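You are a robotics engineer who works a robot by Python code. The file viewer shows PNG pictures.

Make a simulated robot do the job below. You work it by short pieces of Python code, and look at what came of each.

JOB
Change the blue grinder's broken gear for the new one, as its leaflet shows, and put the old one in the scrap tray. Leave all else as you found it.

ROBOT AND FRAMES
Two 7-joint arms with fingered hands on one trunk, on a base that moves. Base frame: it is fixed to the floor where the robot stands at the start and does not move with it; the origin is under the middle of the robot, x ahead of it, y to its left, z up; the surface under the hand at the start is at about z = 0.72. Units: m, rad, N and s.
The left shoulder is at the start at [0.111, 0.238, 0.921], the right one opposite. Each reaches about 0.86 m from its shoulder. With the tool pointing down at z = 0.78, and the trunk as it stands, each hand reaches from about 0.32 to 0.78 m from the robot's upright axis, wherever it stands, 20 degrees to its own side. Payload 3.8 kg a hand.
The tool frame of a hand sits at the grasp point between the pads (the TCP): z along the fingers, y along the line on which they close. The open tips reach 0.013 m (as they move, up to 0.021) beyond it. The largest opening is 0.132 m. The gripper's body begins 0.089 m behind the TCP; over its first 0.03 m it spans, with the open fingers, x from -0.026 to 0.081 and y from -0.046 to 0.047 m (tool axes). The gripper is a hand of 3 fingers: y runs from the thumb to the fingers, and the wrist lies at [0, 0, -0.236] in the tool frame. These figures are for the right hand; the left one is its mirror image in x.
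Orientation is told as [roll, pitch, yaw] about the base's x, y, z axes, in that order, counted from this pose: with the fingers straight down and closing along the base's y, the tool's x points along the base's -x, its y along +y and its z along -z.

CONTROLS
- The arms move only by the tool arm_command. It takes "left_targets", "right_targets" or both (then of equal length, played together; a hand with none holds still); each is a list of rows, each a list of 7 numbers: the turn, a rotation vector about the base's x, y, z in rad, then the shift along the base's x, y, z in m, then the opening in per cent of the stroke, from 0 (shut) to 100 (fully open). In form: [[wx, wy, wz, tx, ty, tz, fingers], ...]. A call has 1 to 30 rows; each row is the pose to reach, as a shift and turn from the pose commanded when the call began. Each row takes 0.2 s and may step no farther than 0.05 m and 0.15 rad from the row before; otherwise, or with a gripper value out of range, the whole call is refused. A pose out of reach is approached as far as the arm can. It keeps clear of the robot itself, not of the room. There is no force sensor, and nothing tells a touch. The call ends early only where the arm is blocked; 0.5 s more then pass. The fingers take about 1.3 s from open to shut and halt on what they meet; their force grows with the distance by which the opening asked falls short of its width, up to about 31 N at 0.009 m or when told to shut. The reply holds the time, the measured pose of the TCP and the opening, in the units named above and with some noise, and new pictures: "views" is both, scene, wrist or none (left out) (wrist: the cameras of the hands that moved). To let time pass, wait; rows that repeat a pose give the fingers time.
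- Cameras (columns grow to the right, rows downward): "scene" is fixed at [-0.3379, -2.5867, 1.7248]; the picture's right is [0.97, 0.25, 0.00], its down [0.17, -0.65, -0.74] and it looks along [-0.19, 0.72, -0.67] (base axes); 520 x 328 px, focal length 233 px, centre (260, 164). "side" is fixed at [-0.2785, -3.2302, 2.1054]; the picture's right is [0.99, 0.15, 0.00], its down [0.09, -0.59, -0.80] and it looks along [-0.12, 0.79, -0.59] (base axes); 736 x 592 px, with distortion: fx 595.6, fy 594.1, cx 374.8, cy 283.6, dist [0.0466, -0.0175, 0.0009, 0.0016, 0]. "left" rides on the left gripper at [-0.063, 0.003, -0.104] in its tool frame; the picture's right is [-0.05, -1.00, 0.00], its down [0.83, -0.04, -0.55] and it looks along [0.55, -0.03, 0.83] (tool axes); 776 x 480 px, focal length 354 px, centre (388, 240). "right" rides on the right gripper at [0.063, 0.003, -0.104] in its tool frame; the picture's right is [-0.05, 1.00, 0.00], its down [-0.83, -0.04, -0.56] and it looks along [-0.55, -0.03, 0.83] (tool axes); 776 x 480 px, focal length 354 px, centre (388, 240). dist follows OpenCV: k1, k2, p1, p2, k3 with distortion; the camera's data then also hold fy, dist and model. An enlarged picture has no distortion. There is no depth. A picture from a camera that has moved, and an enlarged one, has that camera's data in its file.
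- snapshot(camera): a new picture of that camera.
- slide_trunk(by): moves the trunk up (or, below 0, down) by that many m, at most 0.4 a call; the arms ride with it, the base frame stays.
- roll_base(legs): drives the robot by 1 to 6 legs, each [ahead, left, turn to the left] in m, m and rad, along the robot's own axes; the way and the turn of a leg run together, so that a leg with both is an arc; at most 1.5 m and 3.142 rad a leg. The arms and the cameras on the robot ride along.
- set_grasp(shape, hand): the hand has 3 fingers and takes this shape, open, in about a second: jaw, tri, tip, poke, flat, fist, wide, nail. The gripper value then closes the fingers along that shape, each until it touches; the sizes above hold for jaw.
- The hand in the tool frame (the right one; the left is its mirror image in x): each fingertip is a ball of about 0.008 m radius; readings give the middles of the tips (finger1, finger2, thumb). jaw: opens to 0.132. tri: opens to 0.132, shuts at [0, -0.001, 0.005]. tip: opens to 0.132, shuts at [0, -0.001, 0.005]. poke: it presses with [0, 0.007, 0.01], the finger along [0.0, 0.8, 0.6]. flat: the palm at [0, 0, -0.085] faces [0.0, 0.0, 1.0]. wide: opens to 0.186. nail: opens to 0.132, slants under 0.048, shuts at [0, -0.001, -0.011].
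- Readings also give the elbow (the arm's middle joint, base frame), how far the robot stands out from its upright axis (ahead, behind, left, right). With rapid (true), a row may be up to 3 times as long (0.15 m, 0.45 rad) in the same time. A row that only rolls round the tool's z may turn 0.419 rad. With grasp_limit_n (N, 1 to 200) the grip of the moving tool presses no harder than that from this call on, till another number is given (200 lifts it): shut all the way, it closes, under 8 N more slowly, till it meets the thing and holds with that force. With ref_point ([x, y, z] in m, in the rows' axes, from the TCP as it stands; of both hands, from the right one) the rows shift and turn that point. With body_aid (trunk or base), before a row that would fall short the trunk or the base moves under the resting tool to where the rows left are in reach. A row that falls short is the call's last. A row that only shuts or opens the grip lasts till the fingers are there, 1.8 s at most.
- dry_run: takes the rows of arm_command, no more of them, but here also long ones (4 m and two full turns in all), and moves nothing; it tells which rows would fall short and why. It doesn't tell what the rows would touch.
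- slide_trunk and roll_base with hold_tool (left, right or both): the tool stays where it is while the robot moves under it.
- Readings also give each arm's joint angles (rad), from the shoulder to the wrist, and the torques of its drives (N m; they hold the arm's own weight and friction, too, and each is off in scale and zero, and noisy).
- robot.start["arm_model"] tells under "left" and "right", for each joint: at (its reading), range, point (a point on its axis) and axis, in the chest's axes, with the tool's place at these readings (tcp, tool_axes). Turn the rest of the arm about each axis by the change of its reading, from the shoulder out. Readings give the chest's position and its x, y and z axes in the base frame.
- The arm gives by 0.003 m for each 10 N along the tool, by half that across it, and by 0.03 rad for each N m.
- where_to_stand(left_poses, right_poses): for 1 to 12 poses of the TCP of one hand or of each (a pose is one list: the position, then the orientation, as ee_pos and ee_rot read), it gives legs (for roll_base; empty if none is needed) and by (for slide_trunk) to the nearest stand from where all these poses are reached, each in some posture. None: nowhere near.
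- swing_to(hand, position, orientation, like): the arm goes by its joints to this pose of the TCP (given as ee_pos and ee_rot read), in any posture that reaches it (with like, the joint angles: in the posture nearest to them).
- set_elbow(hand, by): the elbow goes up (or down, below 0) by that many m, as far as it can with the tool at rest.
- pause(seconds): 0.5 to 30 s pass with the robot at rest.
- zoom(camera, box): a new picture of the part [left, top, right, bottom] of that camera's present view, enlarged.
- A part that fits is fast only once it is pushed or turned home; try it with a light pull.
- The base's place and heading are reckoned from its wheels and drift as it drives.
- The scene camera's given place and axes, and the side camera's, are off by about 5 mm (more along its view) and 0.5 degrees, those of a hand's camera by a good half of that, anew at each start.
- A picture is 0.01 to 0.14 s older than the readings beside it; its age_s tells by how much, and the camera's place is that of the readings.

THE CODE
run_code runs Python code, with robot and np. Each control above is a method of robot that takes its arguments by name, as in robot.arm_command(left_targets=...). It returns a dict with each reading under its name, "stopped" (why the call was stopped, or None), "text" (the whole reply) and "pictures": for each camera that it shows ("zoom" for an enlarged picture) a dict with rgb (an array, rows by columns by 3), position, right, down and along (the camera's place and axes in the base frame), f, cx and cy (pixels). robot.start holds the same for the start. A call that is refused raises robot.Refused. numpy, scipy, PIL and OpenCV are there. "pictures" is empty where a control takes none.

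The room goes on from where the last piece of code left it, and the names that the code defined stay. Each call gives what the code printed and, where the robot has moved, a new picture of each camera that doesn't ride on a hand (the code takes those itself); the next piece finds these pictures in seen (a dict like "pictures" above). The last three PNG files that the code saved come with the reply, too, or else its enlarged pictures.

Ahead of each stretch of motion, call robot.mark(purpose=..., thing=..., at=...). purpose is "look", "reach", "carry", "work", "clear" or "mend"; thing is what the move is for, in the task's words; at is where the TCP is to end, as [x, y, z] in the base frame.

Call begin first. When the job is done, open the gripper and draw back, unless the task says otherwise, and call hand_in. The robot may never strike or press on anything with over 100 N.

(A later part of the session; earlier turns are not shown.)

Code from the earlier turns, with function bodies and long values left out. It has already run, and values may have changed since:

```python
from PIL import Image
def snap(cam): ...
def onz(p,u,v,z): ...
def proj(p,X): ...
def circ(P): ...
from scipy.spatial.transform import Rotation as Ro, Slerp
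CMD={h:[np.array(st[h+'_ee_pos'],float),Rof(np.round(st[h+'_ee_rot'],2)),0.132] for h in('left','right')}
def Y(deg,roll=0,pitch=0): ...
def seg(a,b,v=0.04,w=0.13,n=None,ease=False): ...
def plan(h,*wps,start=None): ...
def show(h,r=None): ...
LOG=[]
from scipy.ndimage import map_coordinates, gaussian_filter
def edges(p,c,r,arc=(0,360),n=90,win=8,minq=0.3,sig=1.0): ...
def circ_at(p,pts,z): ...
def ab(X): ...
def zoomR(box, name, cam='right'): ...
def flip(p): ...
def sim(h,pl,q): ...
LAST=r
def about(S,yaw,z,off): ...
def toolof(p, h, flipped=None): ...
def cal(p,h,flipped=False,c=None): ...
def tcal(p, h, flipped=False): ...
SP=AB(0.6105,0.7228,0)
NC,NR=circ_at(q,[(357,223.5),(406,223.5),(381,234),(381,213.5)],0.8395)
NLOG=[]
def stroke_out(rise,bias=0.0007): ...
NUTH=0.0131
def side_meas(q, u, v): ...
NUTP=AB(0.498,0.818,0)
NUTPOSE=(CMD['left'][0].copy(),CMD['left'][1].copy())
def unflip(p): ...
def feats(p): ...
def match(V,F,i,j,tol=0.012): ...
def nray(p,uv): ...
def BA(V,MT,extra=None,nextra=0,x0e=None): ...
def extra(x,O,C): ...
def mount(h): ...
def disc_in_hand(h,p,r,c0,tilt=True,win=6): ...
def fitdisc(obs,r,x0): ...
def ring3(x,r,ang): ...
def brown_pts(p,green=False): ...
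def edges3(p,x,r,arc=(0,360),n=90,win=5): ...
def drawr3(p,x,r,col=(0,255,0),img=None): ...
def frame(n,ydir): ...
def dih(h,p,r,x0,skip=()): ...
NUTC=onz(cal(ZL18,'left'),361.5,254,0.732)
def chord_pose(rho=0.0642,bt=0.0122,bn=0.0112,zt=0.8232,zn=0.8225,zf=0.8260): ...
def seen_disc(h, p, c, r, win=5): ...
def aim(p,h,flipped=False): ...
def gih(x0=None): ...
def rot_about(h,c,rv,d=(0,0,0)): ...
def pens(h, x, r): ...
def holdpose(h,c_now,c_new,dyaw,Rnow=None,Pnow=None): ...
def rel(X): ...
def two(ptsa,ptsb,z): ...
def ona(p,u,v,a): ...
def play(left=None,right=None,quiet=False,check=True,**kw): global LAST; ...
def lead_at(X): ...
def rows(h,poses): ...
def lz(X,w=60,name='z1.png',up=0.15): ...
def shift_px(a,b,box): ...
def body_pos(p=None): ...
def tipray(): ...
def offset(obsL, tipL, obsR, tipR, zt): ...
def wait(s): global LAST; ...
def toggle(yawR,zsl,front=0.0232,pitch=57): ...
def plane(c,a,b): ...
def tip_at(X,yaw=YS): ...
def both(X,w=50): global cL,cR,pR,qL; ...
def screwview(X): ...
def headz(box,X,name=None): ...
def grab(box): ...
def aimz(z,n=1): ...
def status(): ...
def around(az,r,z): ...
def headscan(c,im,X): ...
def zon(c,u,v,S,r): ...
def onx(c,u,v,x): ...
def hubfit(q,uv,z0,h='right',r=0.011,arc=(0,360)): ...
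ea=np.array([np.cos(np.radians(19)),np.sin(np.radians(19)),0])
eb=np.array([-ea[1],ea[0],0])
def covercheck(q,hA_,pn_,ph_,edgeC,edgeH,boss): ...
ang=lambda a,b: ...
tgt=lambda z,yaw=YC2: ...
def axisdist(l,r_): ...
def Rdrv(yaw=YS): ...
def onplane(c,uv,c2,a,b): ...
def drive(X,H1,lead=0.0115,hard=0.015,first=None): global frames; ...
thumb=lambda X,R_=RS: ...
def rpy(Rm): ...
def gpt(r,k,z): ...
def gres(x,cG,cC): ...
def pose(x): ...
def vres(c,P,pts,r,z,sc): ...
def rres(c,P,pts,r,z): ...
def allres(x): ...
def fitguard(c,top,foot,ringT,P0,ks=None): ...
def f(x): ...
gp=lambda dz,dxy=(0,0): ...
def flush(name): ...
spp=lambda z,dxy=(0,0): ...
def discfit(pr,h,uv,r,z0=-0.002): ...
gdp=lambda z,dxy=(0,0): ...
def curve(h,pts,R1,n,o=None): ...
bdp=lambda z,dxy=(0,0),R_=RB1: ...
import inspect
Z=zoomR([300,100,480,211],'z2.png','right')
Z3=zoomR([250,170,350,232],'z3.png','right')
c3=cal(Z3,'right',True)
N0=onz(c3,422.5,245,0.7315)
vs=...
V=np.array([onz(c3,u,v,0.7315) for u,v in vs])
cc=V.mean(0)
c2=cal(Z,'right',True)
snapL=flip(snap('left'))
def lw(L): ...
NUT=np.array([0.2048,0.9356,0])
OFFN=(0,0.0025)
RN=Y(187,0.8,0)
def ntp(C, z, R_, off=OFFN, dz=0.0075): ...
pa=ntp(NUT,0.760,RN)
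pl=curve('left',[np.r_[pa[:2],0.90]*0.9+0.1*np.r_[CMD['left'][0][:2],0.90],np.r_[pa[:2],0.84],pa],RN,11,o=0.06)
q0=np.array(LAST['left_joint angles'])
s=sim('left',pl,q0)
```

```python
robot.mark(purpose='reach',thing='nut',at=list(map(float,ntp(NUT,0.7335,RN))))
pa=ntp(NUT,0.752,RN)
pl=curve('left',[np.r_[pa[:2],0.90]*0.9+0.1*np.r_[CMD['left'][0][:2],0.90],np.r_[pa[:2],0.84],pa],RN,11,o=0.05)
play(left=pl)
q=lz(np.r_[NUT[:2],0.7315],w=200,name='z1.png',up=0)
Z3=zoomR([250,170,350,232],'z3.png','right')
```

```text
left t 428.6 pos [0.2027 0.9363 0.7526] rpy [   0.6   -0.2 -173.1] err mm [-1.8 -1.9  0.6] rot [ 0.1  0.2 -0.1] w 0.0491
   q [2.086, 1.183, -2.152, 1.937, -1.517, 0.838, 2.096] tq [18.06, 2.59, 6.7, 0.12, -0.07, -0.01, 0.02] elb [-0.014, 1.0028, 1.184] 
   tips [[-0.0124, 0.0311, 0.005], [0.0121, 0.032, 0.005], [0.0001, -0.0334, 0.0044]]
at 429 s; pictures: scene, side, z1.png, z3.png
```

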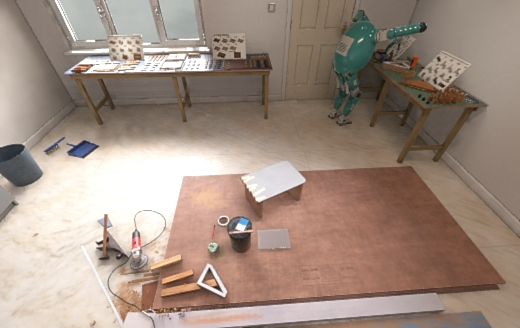

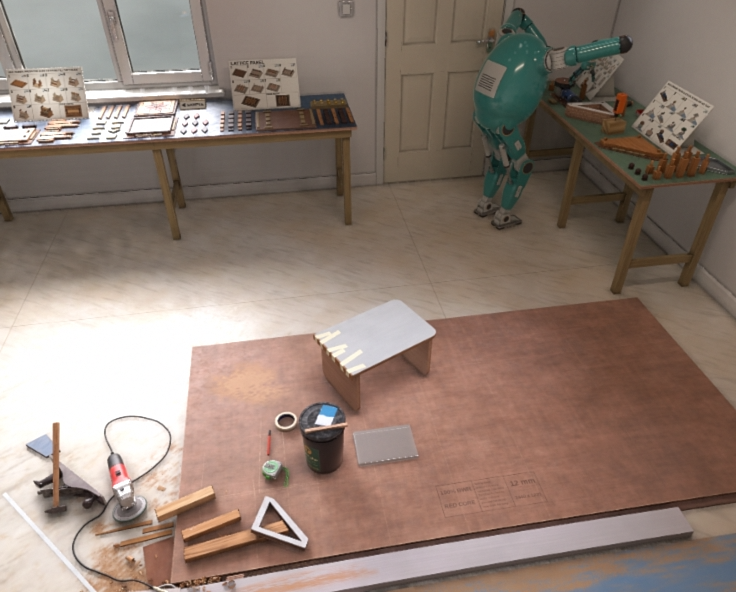

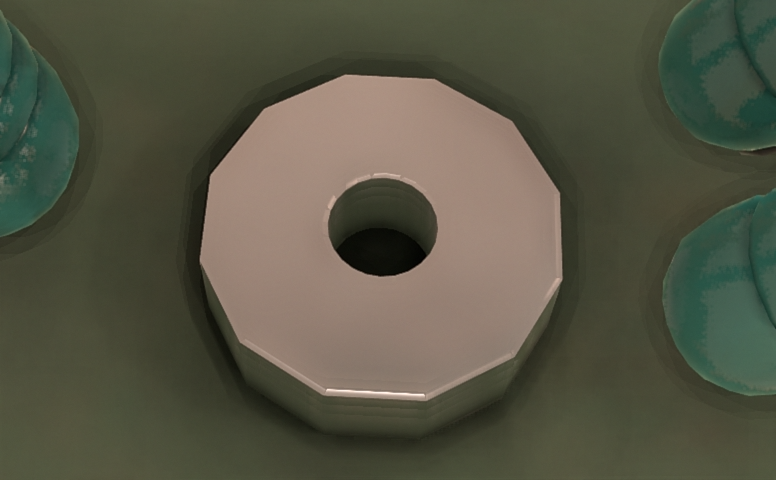

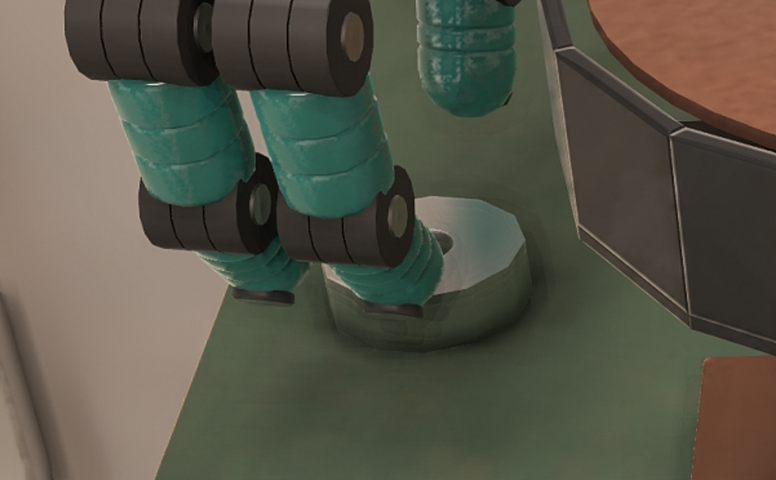

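```python
vs=np.array([(346,74),(435,78),(512,120),(559,191),(562,277),(515,357),(428,400),(324,395),(240,342),(201,261),(210,176),(265,108)])
c=cal(q,'left',True);ct=tcal(q,'left',True)
P,Rm=toolof(q,'left',True);print(P,ab(LAST['left_elbow']))
for z in(0.7305,0.7315,0.7325):
    V=np.array([onz(c,u,v,z) for u,v in vs]);cc=V.mean(0)
    print(z,np.round(cc,4),'r',np.round(np.linalg.norm(V-cc,axis=1).mean(),5),'tool',np.round(Rm.T@(cc-P),4),'ang',np.round((np.degrees(np.arctan2(*(V-cc)[:,[1,0]].T))%30).mean(),1))
```

```text
[0.2042 0.9373 0.752 ] [0.3132 0.9527 1.184 ]
0.7305 [0.2068 0.9364 0.7305] r 0.01816 tool [0.0025 0.001  0.0215] ang 22.2
0.7315 [0.2063 0.9363 0.7315] r 0.01801 tool [0.002  0.001  0.0205] ang 22.2
0.7325 [0.2058 0.9362 0.7325] r 0.01786 tool [0.0015 0.001  0.0195] ang 22.2
at 429 s; pictures: none, as the robot has not moved
```

```python
pg=np.r_[CMD['left'][0][:2]+[0.0013,0.0008],0.7340]
play(left=plan('left',dict(p=pg,o=0.046,n=4,ease=True)))
q=lz(np.r_[NUT[:2],0.7315],w=220,name='z1.png',up=0)
Z3=zoomR([250,170,350,232],'z3.png','right')
def nutfit(q,uv,z0):
    ct=tcal(q,'left',True);c0=onz(ct,*uv,z0);pts=edges(ct,c0,0.0053)
    return ct,c0
```

```text
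left t 429.7 pos [0.2052 0.9382 0.7344] rpy [   0.6   -0.1 -173.1] err mm [-0.6 -0.8  0.4] rot [ 0.2  0.1 -0.1] w 0.0461
   q [2.044, 1.155, -2.15, 1.908, -1.539, 0.812, 2.105] tq [17.5, 2.42, 6.02, 0.27, -0.09, -0.12, 0.01] elb [-0.0015, 0.9987, 1.1758] 
   tips [[-0.0124, 0.0311, 0.005], [0.0123, 0.0308, 0.0047], [-0.0003, -0.0318, 0.0039]]
at 430 s; pictures: scene, side, z1.png, z3.png
```

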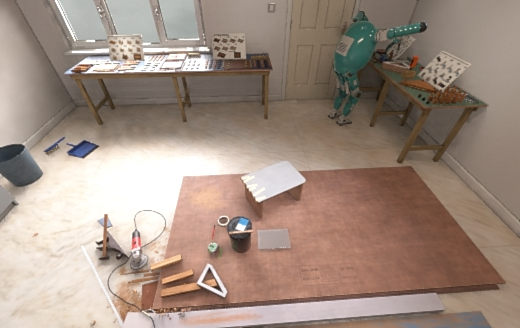

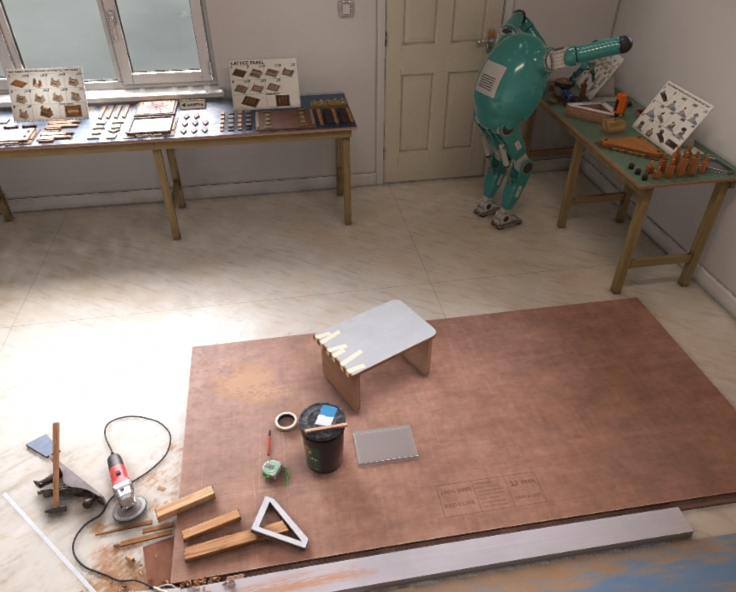

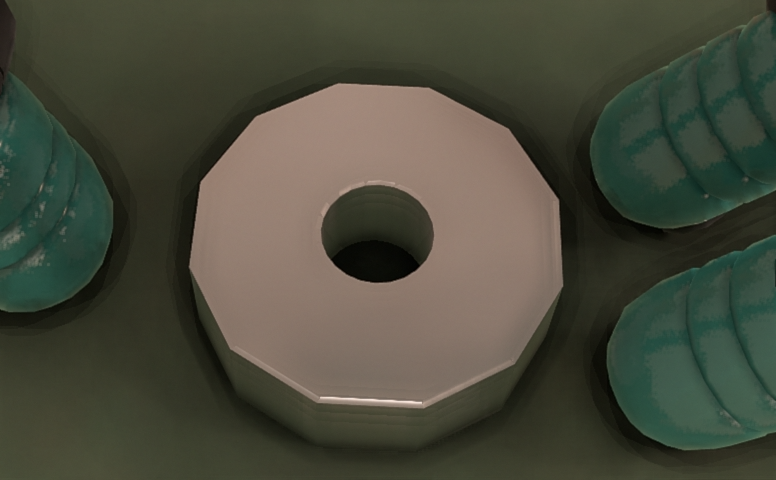

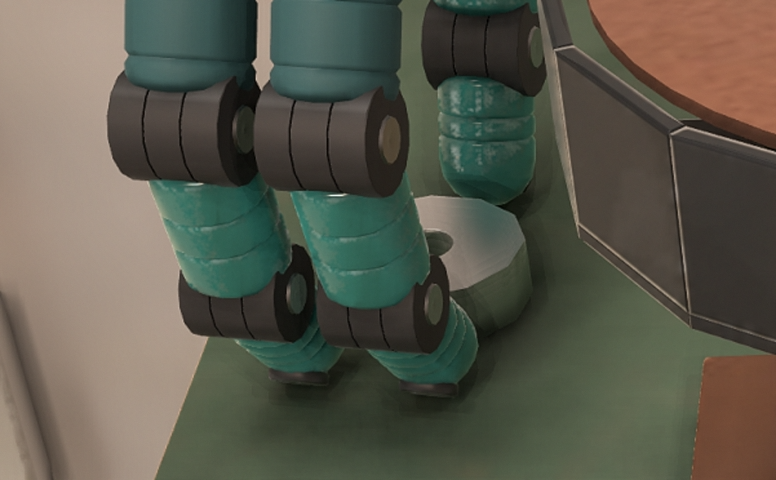

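```python
vs=np.array([(338,83),(429,87),(509,128),(559,199),(563,286),(515,364),(424,407),(318,402),(231,348),(190,268),(200,182),(255,117)])
def nutin(q,vs):
    ct=tcal(q,'left',True)
    from scipy.optimize import brentq
    f=lambda z:np.linalg.norm((V:=np.array([onz(ct,u,v,z) for u,v in vs]))-V.mean(0),axis=1).mean()-0.0180
    z=brentq(f,-0.05,0.02);cc=np.array([onz(ct,u,v,z) for u,v in vs]).mean(0)
    return np.array([-cc[0],cc[1],-cc[2]])
print(nutin(q,vs))
ct=tcal(q,'left',True)
for z in(-0.002,-0.0025,-0.003): print(z,np.array([onz(ct,u,v,z) for u,v in vs]).mean(0))
```

```text
[0.0001 0.002  0.0031]
-0.002 [ 0.0006  0.0019 -0.002 ]
-0.0025 [ 0.0003  0.0019 -0.0025]
-0.003 [ 0.     0.002 -0.003]
at 430 s; pictures: none, as the robot has not moved
```

```python
pl=plan('left',dict(z=0.7329,o=0.036,n=2),dict(o=0.022,n=2),dict(o=0.022,n=1))
play(left=pl,grasp_limit_n=10)
q=lz(np.r_[NUT[:2],0.7315],w=220,name='z1.png',up=0)
Z3=zoomR([250,170,350,232],'z3.png','right')
```

```text
left t 431.3 pos [0.2069 0.9391 0.7336] rpy [   0.6   -0.1 -173.1] err mm [1.1 0.1 0.7] rot [ 0.2  0.1 -0.1] w 0.0307
   q [2.042, 1.152, -2.15, 1.902, -1.539, 0.81, 2.103] tq [17.28, 2.61, 5.6, 0.36, 0.0, -0.02, 0.03] elb [-0.001, 1.0033, 1.1751] 
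   tips [[-0.0118, 0.0229, 0.0049], [0.0119, 0.023, 0.0041], [0.0004, -0.0207, 0.0027]]
at 431 s; pictures: scene, side, z1.png, z3.png
```

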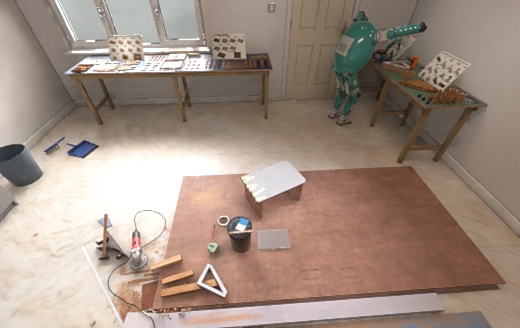

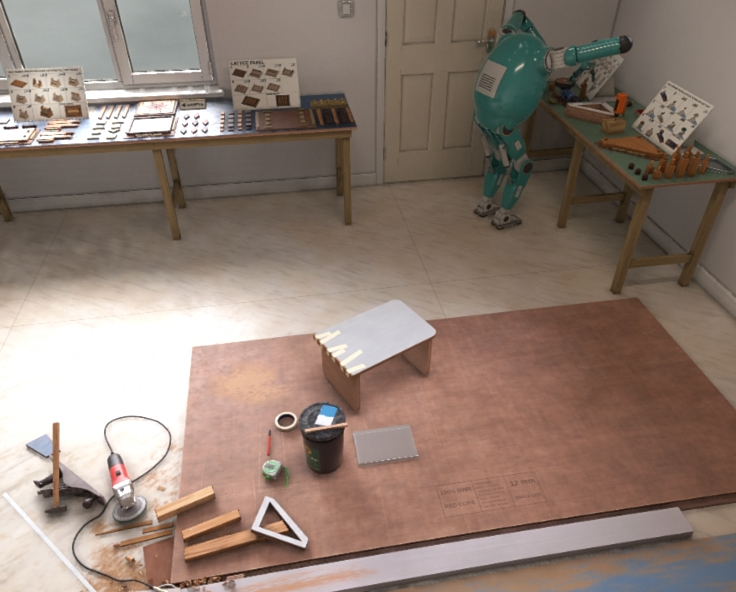

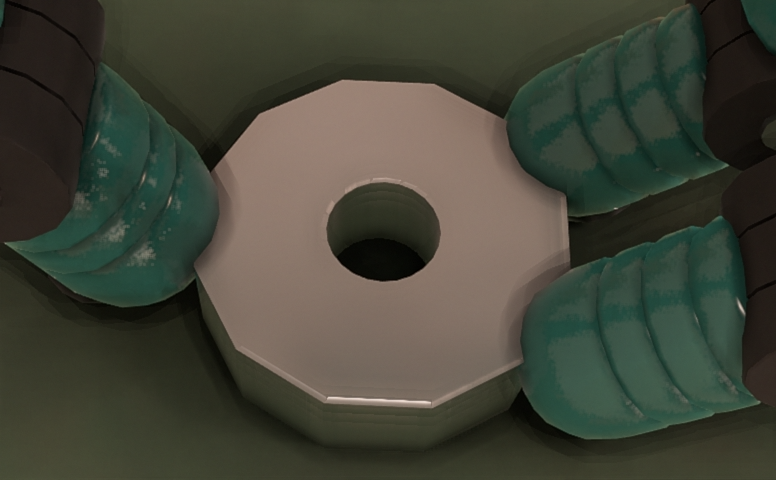

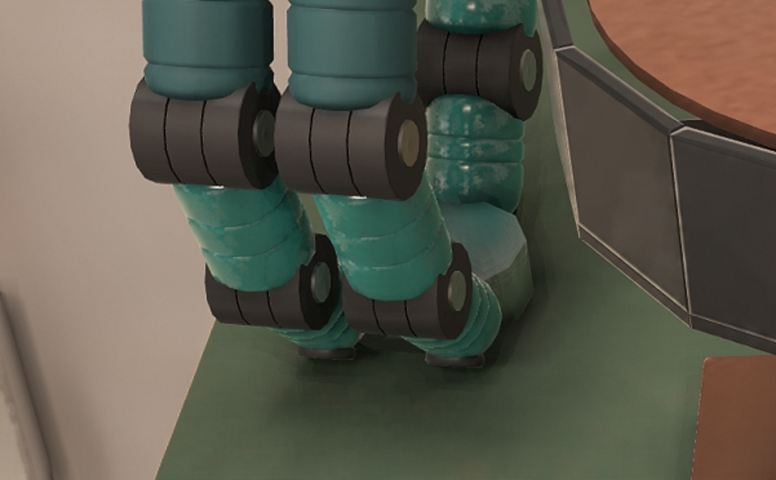

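```python
def nutin2(q,vs,idx):
    # vs: seen corners, idx: their numbers round the 12-gon
    ct=tcal(q,'left',True);from scipy.optimize import least_squares
    def res(x):
        a=x[3]+np.radians(30)*np.array(idx)*sg
        Pl=np.c_[0.018*np.cos(a),0.018*np.sin(a),0*a]@Ro.from_rotvec([x[4],x[5],0]).as_matrix().T+x[:3]
        return (proj(ct,Pl)-np.array(vs)).ravel()
    best=None
    for sg in(1,-1):
        for a0 in np.radians(np.arange(0,360,60)):
            r=least_squares(res,[0,0.002,-0.003,a0,0,0],x_scale=[1e-3]*3+[.05]*3)
            if best is None or r.cost<best.cost: best=r
    x=best.x;print('nut top in tool',np.round([-x[0],x[1],-x[2]],4),'spin',round(np.degrees(x[3])%30,1),'tilt',np.round(np.degrees(x[4:]),1),'rms',round(np.sqrt(2*best.cost/len(vs)),2))
    return x
nutin2(q,[(342,80),(433,84),(567,198),(431,407),(325,402),(237,348),(195,267),(258,114)],[0,1,3,6,7,8,9,11])
robot.mark(purpose='carry',thing='nut',at=list(map(float,about(SP,240,0.848,OFFN))))
play(left=plan('left',dict(d=[0,0,0.012],n=3,ease=True)))
q=zoomR([278,172,498,308],'z1.png','left')
Z3=zoomR([250,150,350,212],'z3.png','right')
```

```text
nut top in tool [-0.0005  0.0028  0.0025] spin 15.5 tilt [-0.8 -0.1] rms 1.23
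left t 432.2 pos [0.2058 0.9388 0.7436] rpy [   0.6   -0.1 -173.1] err mm [ 0.  -0.2 -1.3] rot [ 0.2  0.1 -0.1] w 0.03
   q [2.063, 1.173, -2.143, 1.918, -1.524, 0.831, 2.094] tq [18.02, 2.51, 6.9, 0.01, 0.11, 0.03, -0.08] elb [-0.0063, 1.003, 1.1797] 
   tips [[-0.0118, 0.0229, 0.0049], [0.0119, 0.023, 0.0041], [0.0, -0.0214, 0.004]]
at 432 s; pictures: scene, side, z1.png, z3.png
```

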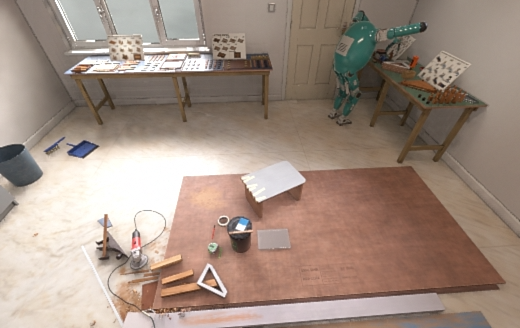

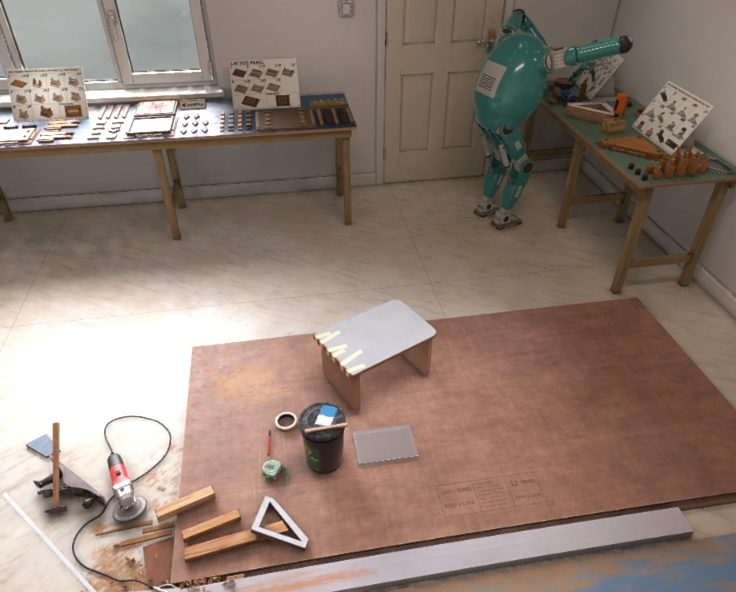

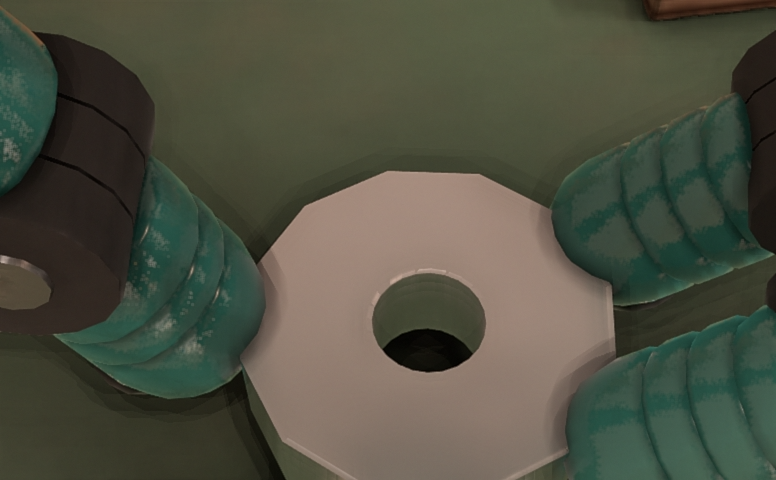

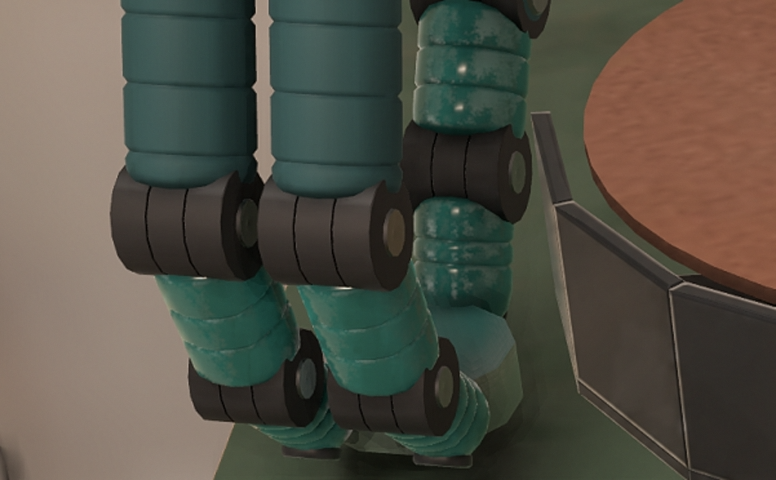

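```python
NB=[291,198,511,334]
q=zoomR(NB,'z1.png','left')
def nutauto(q,x0,show_=True):
    # refine the nut's top face from its free edges and its bore
    from scipy.optimize import least_squares
    ct=tcal(q,'left',True);g=gaussian_filter(q['rgb'].astype(float).mean(2),.8)
    return ct
print(q['cx'],q['cy'],q['f'])
```

```text
342.1 148.3 1247.4
at 432 s; pictures: z1.png
```

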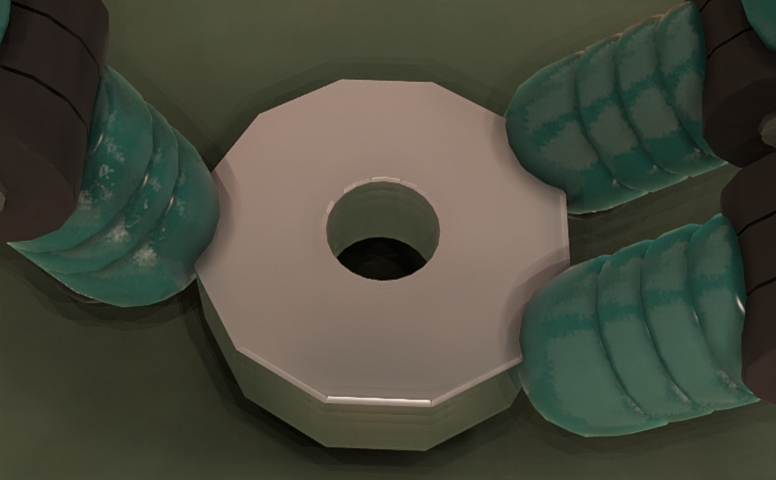

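```python
OFFN=(-0.0003,0.0026)
RL=0.7
def nR(y): return Y(y,RL,0)
def npos(y,z,C=None,off=None):
    C=SP if C is None else C
    return ntp(C,z,nR(y),off or OFFN,0.008)
pe=npos(240,0.860)
cur=CMD['left'][0]
pl=curve('left',[np.r_[cur[:2],0.86],np.r_[cur[:2]*0.8+0.2*pe[:2],0.90],np.r_[pe[:2],0.905],pe],nR(240),17)
s=sim('left',pl,np.array(LAST['left_joint angles']))
for (P,R_,w),x in zip(pl,s): print(np.round(ab(P),3),round(np.linalg.norm(P[:2]-SP[:2]),3),np.round(x[[1,3,-1]],3))
```

```text
[0.5   0.821 0.747] 0.148 [0.951 0.    2.096]
[0.5   0.821 0.755] 0.147 [0.952 0.    2.117]
[0.501 0.821 0.766] 0.147 [0.953 0.    2.149]
[0.501 0.82  0.781] 0.146 [0.954 0.    2.192]
[0.503 0.818 0.799] 0.144 [0.954 0.    2.243]
[0.506 0.816 0.818] 0.14 [0.954 0.    2.303]
[0.512 0.811 0.838] 0.132 [0.951 0.    2.371]
[0.521 0.803 0.857] 0.12 [0.946 0.    2.447]
[0.533 0.792 0.872] 0.103 [0.938 0.    2.529]
[0.548 0.778 0.882] 0.083 [0.928 0.    2.614]
[0.564 0.765 0.887] 0.063 [0.916 0.    2.695]
[0.579 0.752 0.888] 0.043 [0.904 0.    2.771]
[0.592 0.74  0.885] 0.025 [0.893 0.    2.837]
[0.602 0.731 0.878] 0.012 [0.885 0.    2.893]
[0.607 0.727 0.87 ] 0.005 [0.88  0.    2.938]
[0.609 0.725 0.863] 0.003 [0.878 0.    2.967]
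[0.609 0.725 0.86 ] 0.003 [0.878 0.    2.978]
at 432 s; pictures: none, as the robot has not moved
```

```python
ZREF=zoomR([350,125,430,175],'z0.png','right')
play(left=pl)
q=zoomR(NB,'z1.png','left')
Z=zoomR([350,112,430,162],'z2.png','right')
```

```text
left t 435.9 pos [0.3396 0.884  0.8603] rpy [   0.6    0.1 -120.1] err mm [-0.1  0.2  0.3] rot [ 0.2  0.1 -0.1] w 0.03
   q [2.285, 0.887, -2.023, 1.651, -1.161, 1.04, 2.962] tq [21.67, 2.38, 7.8, -1.79, 0.12, 0.03, 0.04] elb [0.0797, 0.9487, 1.2317] 
   tips [[-0.0118, 0.0229, 0.0049], [0.0119, 0.023, 0.0041], [0.0, -0.0214, 0.004]]
at 436 s; pictures: scene, side, z0.png, z1.png, z2.png
```

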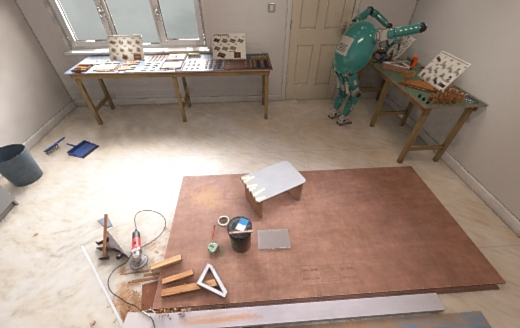

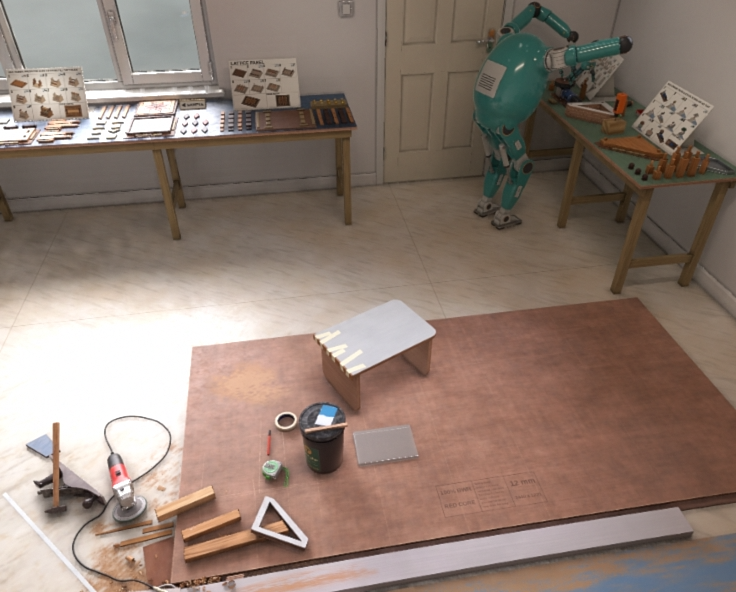

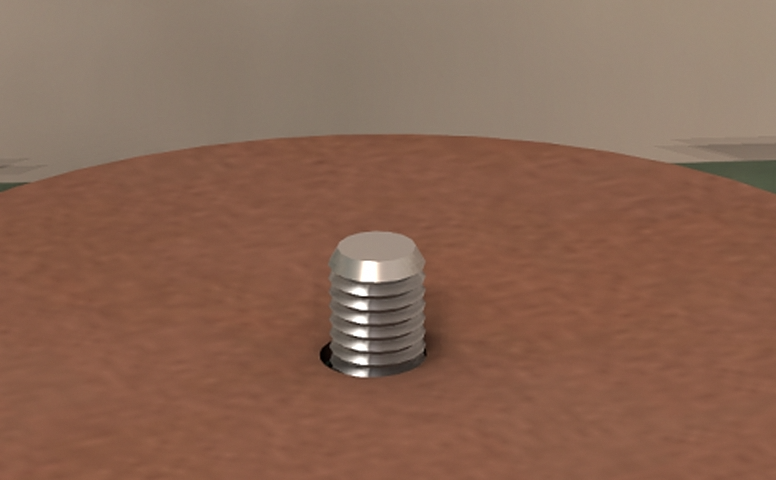

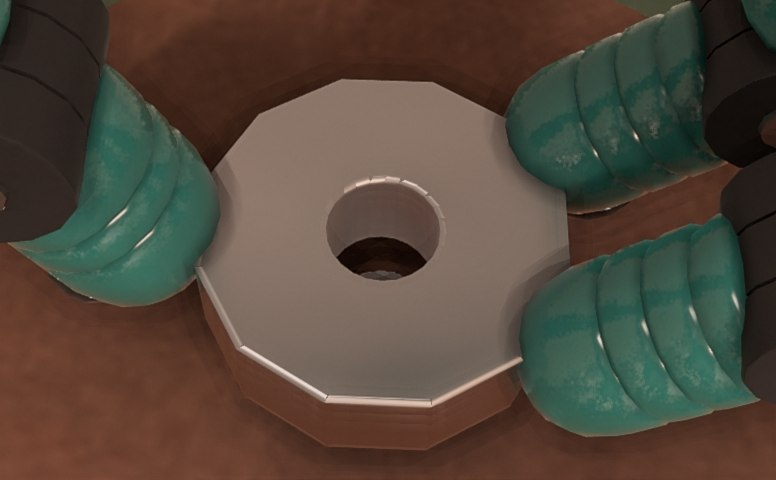

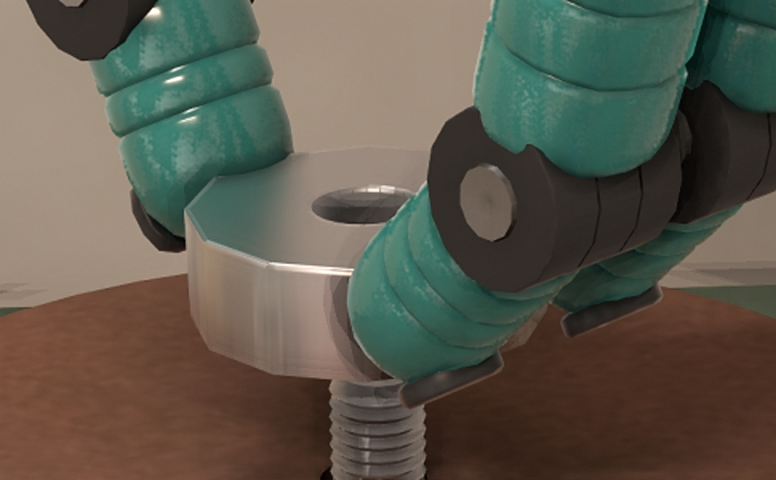

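```python
q2=zoomR([370,245,430,282],'z1.png','left')
c=cal(q,'left',True);P,Rm=toolof(q,'left',True);print(P)
nb=P+Rm@np.array([-0.0005,0.0028,0.0025]);print('nut top by left',np.round(nb,4),np.round(rel(nb),1))
cR=cal(Z,'right',True);c0=cal(ZREF,'right',True)
print('tip by right',np.round(rel(onz(c0,376.5,246.5,0.840)),1))
for z in(0.857,0.8575,0.858):
    cc,r=circ_at(cR,[(312,207),(322,195),(345,188),(380,185),(410,191),(385,222),(355,223),(327,218)],z);print('bore by right',np.round(rel(cc),1),round(r,4))
Vv=np.array([onz(cR,u,v,0.8575) for u,v in[(218,177),(185,208),(204,240),(268,264),(352,270)]]);print(circ(Vv), [np.round(rel(np.r_[circ(Vv)[0],0]),1)])
```

```text
[0.34   0.8839 0.8606]
nut top by left [0.3422 0.8821 0.8581] [ -0.5   0.2 858.1]
tip by right [ -0.4   1.7 840. ]
bore by right [ -1.1   2.4 857. ] 0.0054
bore by right [ -1.2   1.  857.5] 0.0054
bore by right [ -1.3  -0.4 858. ] 0.0054
(array([0.34 , 0.881]), np.float64(0.016444670012614876), np.float64(7.32764661117456e-05)) [array([-2.9, -0.1,  0. ])]
at 436 s; pictures: z1.png
```

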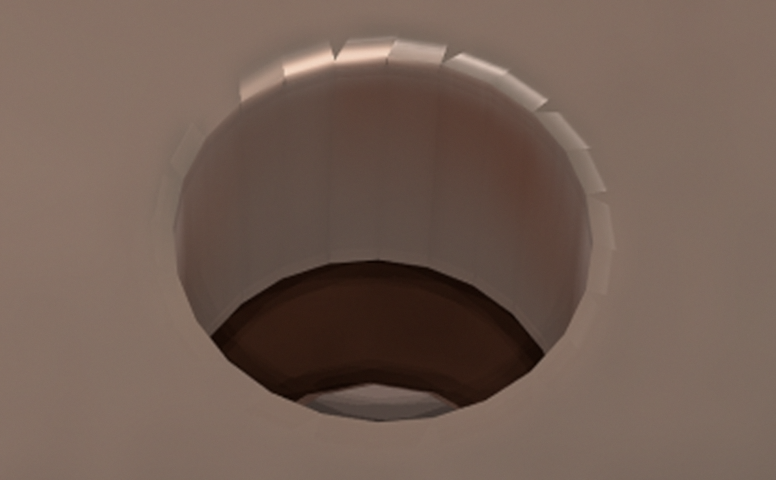

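```python
c=cal(q2,'left',True);P,Rm=toolof(q2,'left',True)
ex=Rm[:,0]
for rr in(0.0039,0.0043):
    t=onz(c,375,385,0.840)-ex*rr;print('tip',np.round(rel(t),1))
zb=P[2]-0.0140
cb,r=circ_at(c,[(212,336),(245,302),(286,276),(330,264),(378,260),(425,266),(470,287),(510,316),(543,353)],zb);print('bore bottom',np.round(rel(cb),1),r)
print('tip arc',[np.round(rel(circ_at(c,[(297,403),(335,389),(375,384),(417,391),(457,409)],0.84)[0]),1)])
```

```text
tip [  0.6   0.7 840. ]
tip [  0.3   0.4 840. ]
bore bottom [ -0.1   0.2 846.6] 0.005329068193308202
tip arc [array([  0.5,   0.3, 840. ])]
at 436 s; pictures: none, as the robot has not moved
```

```python
SPN=SP+0.0005*ea+0.0001*eb if len(ea)==3 else np.r_[SP[:2]+0.0005*ea+0.0001*eb,0]
print(rel(SPN))
pl=plan('left',dict(p=npos(240,0.856,SPN),n=2),dict(p=npos(240,0.8485,SPN),n=4))
play(left=pl)
q=zoomR(NB,'z1.png','left')
Z=zoomR([350,120,430,170],'z2.png','right')
```

```text
[-0.2  0.5  0. ]
left t 437.4 pos [0.3407 0.8844 0.8488] rpy [   0.6    0.1 -120.2] err mm [0.5 0.4 0.3] rot [ 0.1  0.  -0.2] w 0.0303
   q [2.264, 0.874, -2.03, 1.644, -1.175, 1.023, 2.965] tq [22.46, 2.94, 8.3, -1.2, 0.16, -0.3, -0.02] elb [0.0819, 0.95, 1.2242] 
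   tips [[-0.0118, 0.0229, 0.0049], [0.0122, 0.0231, 0.005], [-0.0003, -0.0208, 0.0027]]
at 437 s; pictures: scene, side, z1.png, z2.png
```

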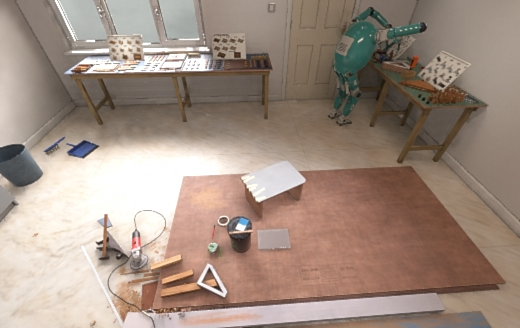

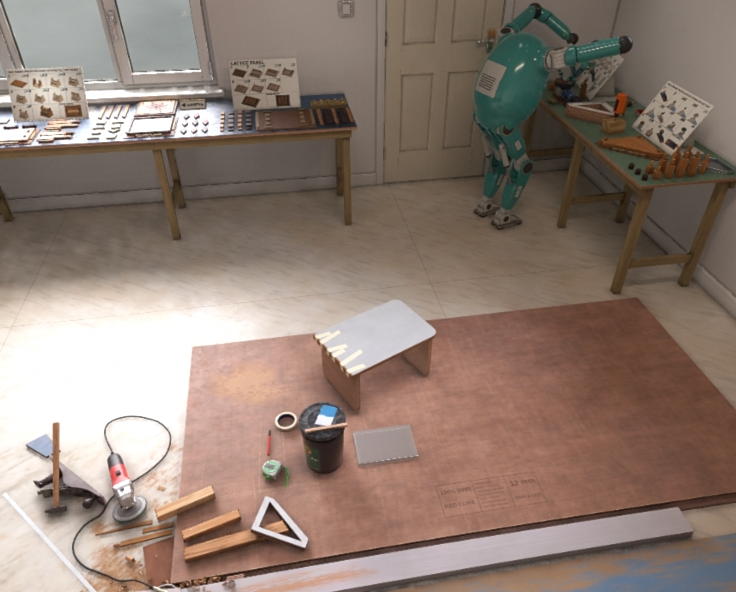

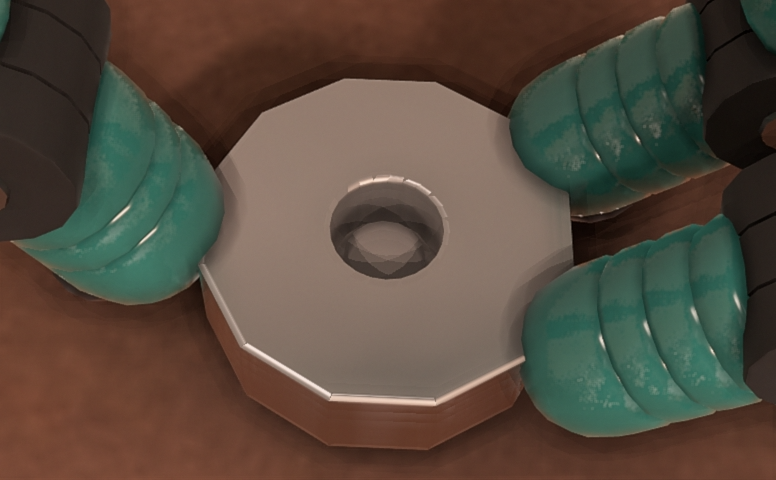

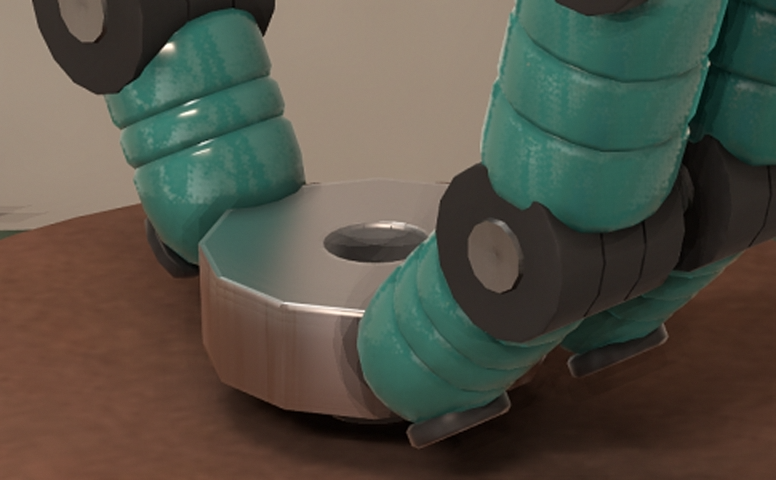

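```python
OFFN=(-0.0002,0.0028)
def nturn(y0,y1,z0,z1,C=SP,step=22,o=None,C0=None):
    n=int(np.ceil(abs(y1-y0)/step))
    v=np.ones(n+2);v[0]=.35;v[1]=.7;v[-1]=.5;s=np.cumsum(v)/v.sum()
    w0=CMD['left'][2];o=w0 if o is None else o;C0=C if C0 is None else C0
    return [[npos(y0+(y1-y0)*k,z0+(z1-z0)*k,C0+(C-C0)*min(1,2*k)),nR(y0+(y1-y0)*k),w0+(o-w0)*min(1,k*3)] for k in s]
robot.mark(purpose='work',thing='nut',at=list(map(float,npos(-90,0.8462))))
pl=nturn(240,-90,0.8483,0.8462,C0=SPN)
play(left=pl)
q=zoomR(NB,'z1.png','left')
Z=zoomR([350,120,430,170],'z2.png','right')
```

```text
left t 441.2 pos [0.3391 0.8834 0.8481] rpy [  0.9  -0.1 -90. ] err mm [0.1 1.  1.9] rot [-0.1 -0.2 -0. ] w 0.0304
   q [1.963, 0.942, -1.585, 1.662, -1.452, 1.295, -2.698] tq [21.25, 2.11, 8.92, 0.51, 0.51, -0.19, -0.1] elb [0.0602, 0.9808, 1.1566] 
   tips [[-0.0118, 0.0229, 0.0049], [0.0119, 0.0218, 0.0051], [-0.0003, -0.0208, 0.0027]]
at 441 s; pictures: scene, side, z1.png, z2.png
```

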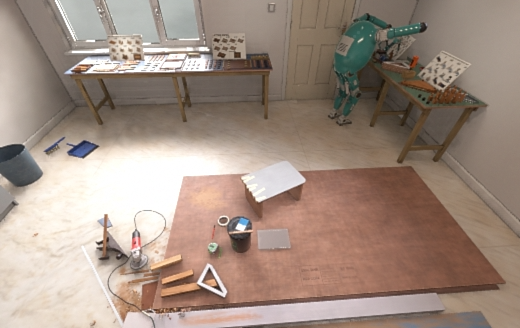

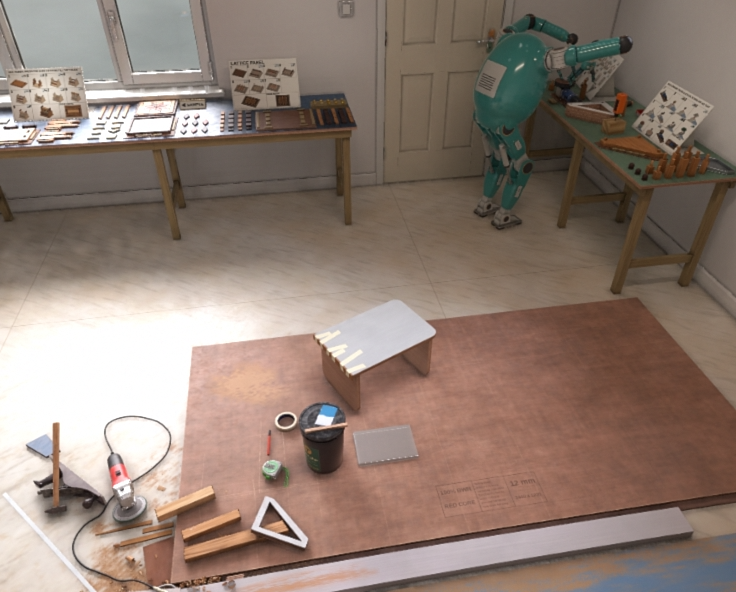

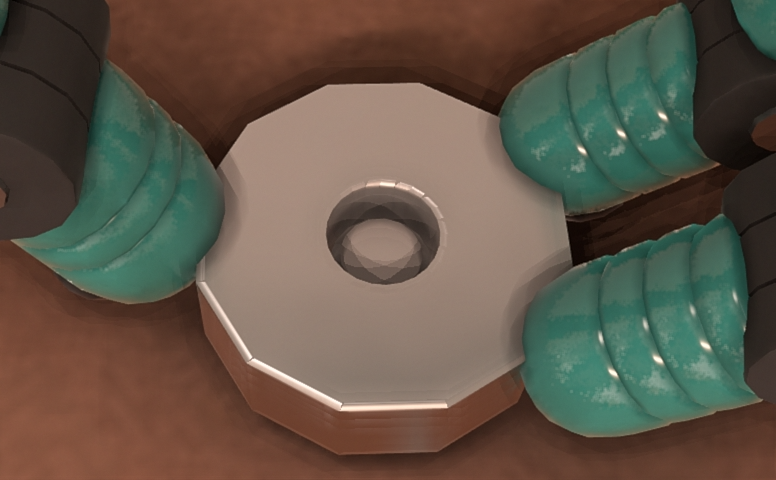

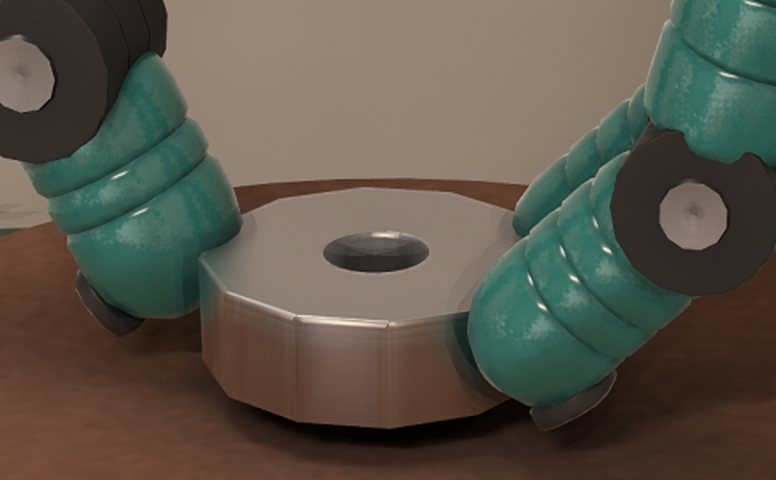

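```python
def stroke(ya,yb,z0,z1,lim=10,og=0.022):
    y=np.degrees(LAST['left_ee_rot'][2]);ycur=STK['y'];zc=CMD['left'][0][2]
    pl=plan('left',dict(o=0.044,n=2));sv=CMD['left'];CMD['left']=pl[-1]
    pl+=nturn(ycur,ya,zc,z0,o=0.046);CMD['left']=sv
    play(left=pl,quiet=True)
    pl=plan('left',dict(o=0.034,n=1),dict(o=og,n=2));sv=CMD['left'];CMD['left']=pl[-1]
    pl+=nturn(ya,yb,z0,z1);CMD['left']=sv
    play(left=pl,grasp_limit_n=lim);STK['y']=yb
STK={'y':-90}
robot.mark(purpose='work',thing='nut',at=list(map(float,npos(-90,0.8448))))
stroke(245,-90,0.8463,0.8448)
q=zoomR(NB,'z1.png','left')
Z=zoomR([350,120,430,170],'z2.png','right')
```

```text
left t 451.9 pos [0.3399 0.8812 0.8444] rpy [  0.7   0.  -90.1] err mm [ 0.9 -1.2 -0.4] rot [ 0.   0.  -0.1] w 0.0289
   q [1.991, 0.935, -1.63, 1.658, -1.428, 1.267, -2.7] tq [20.02, 3.76, 8.15, -0.42, 0.12, 0.54, -0.05] elb [0.0632, 0.977, 1.1623] 
   tips [[-0.0123, 0.0216, 0.005], [0.0115, 0.0231, 0.0045], [0.0001, -0.0208, 0.0038]]
at 452 s; pictures: scene, side, z1.png, z2.png
```

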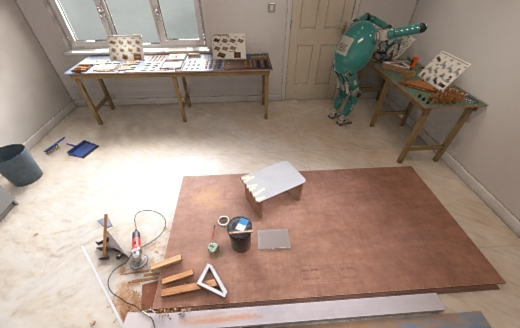

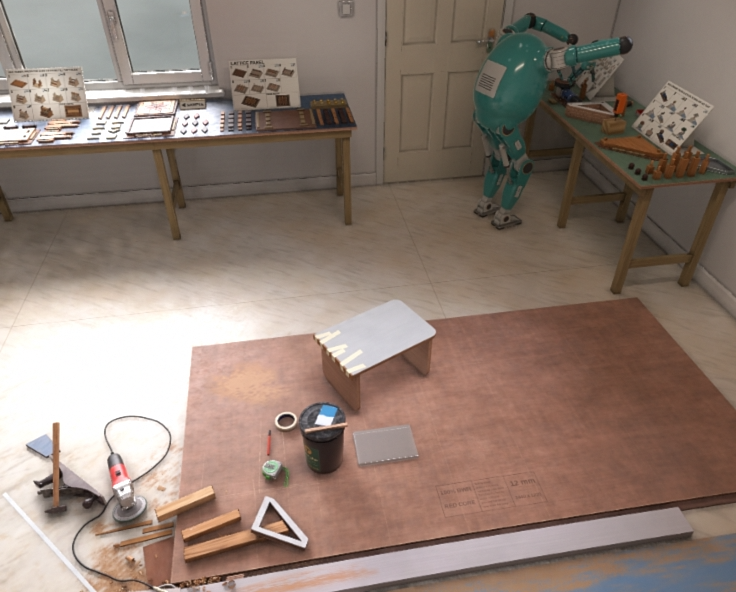

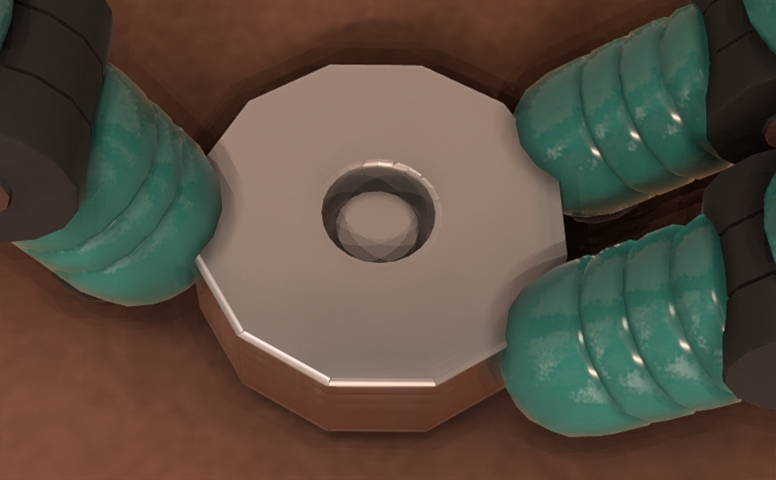

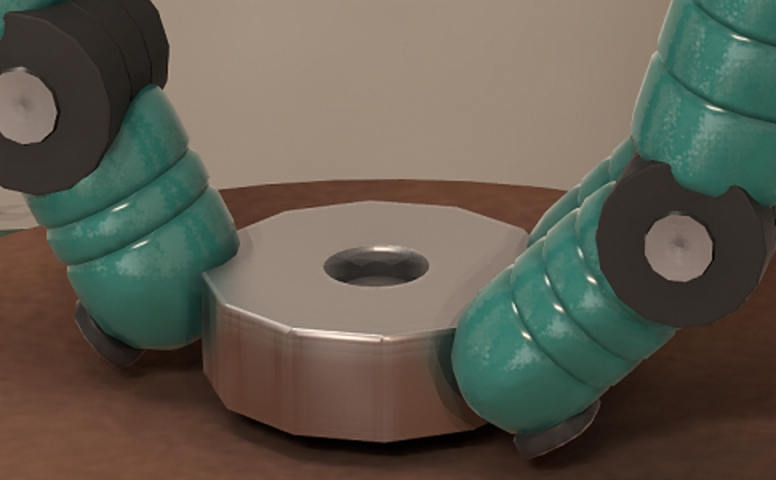

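```python
robot.mark(purpose='work',thing='nut',at=list(map(float,npos(-90,0.8435))))
stroke(242,-90,0.8449,0.8435)
q=zoomR(NB,'z1.png','left')
Z=zoomR([350,120,430,170],'z2.png','right')
```

```text
left t 462.6 pos [0.339  0.8821 0.8436] rpy [  0.7   0.1 -90.1] err mm [-0.  -0.3  0.1] rot [ 0.1  0.  -0.1] w 0.0293
   q [1.979, 0.929, -1.628, 1.653, -1.436, 1.267, -2.704] tq [19.41, 3.23, 7.98, 0.45, 0.83, 0.45, -0.11] elb [0.0676, 0.9791, 1.16] 
   tips [[-0.0115, 0.0242, 0.005], [0.0117, 0.0217, 0.0048], [-0.0007, -0.0211, 0.0025]]
at 463 s; pictures: scene, side, z1.png, z2.png
```

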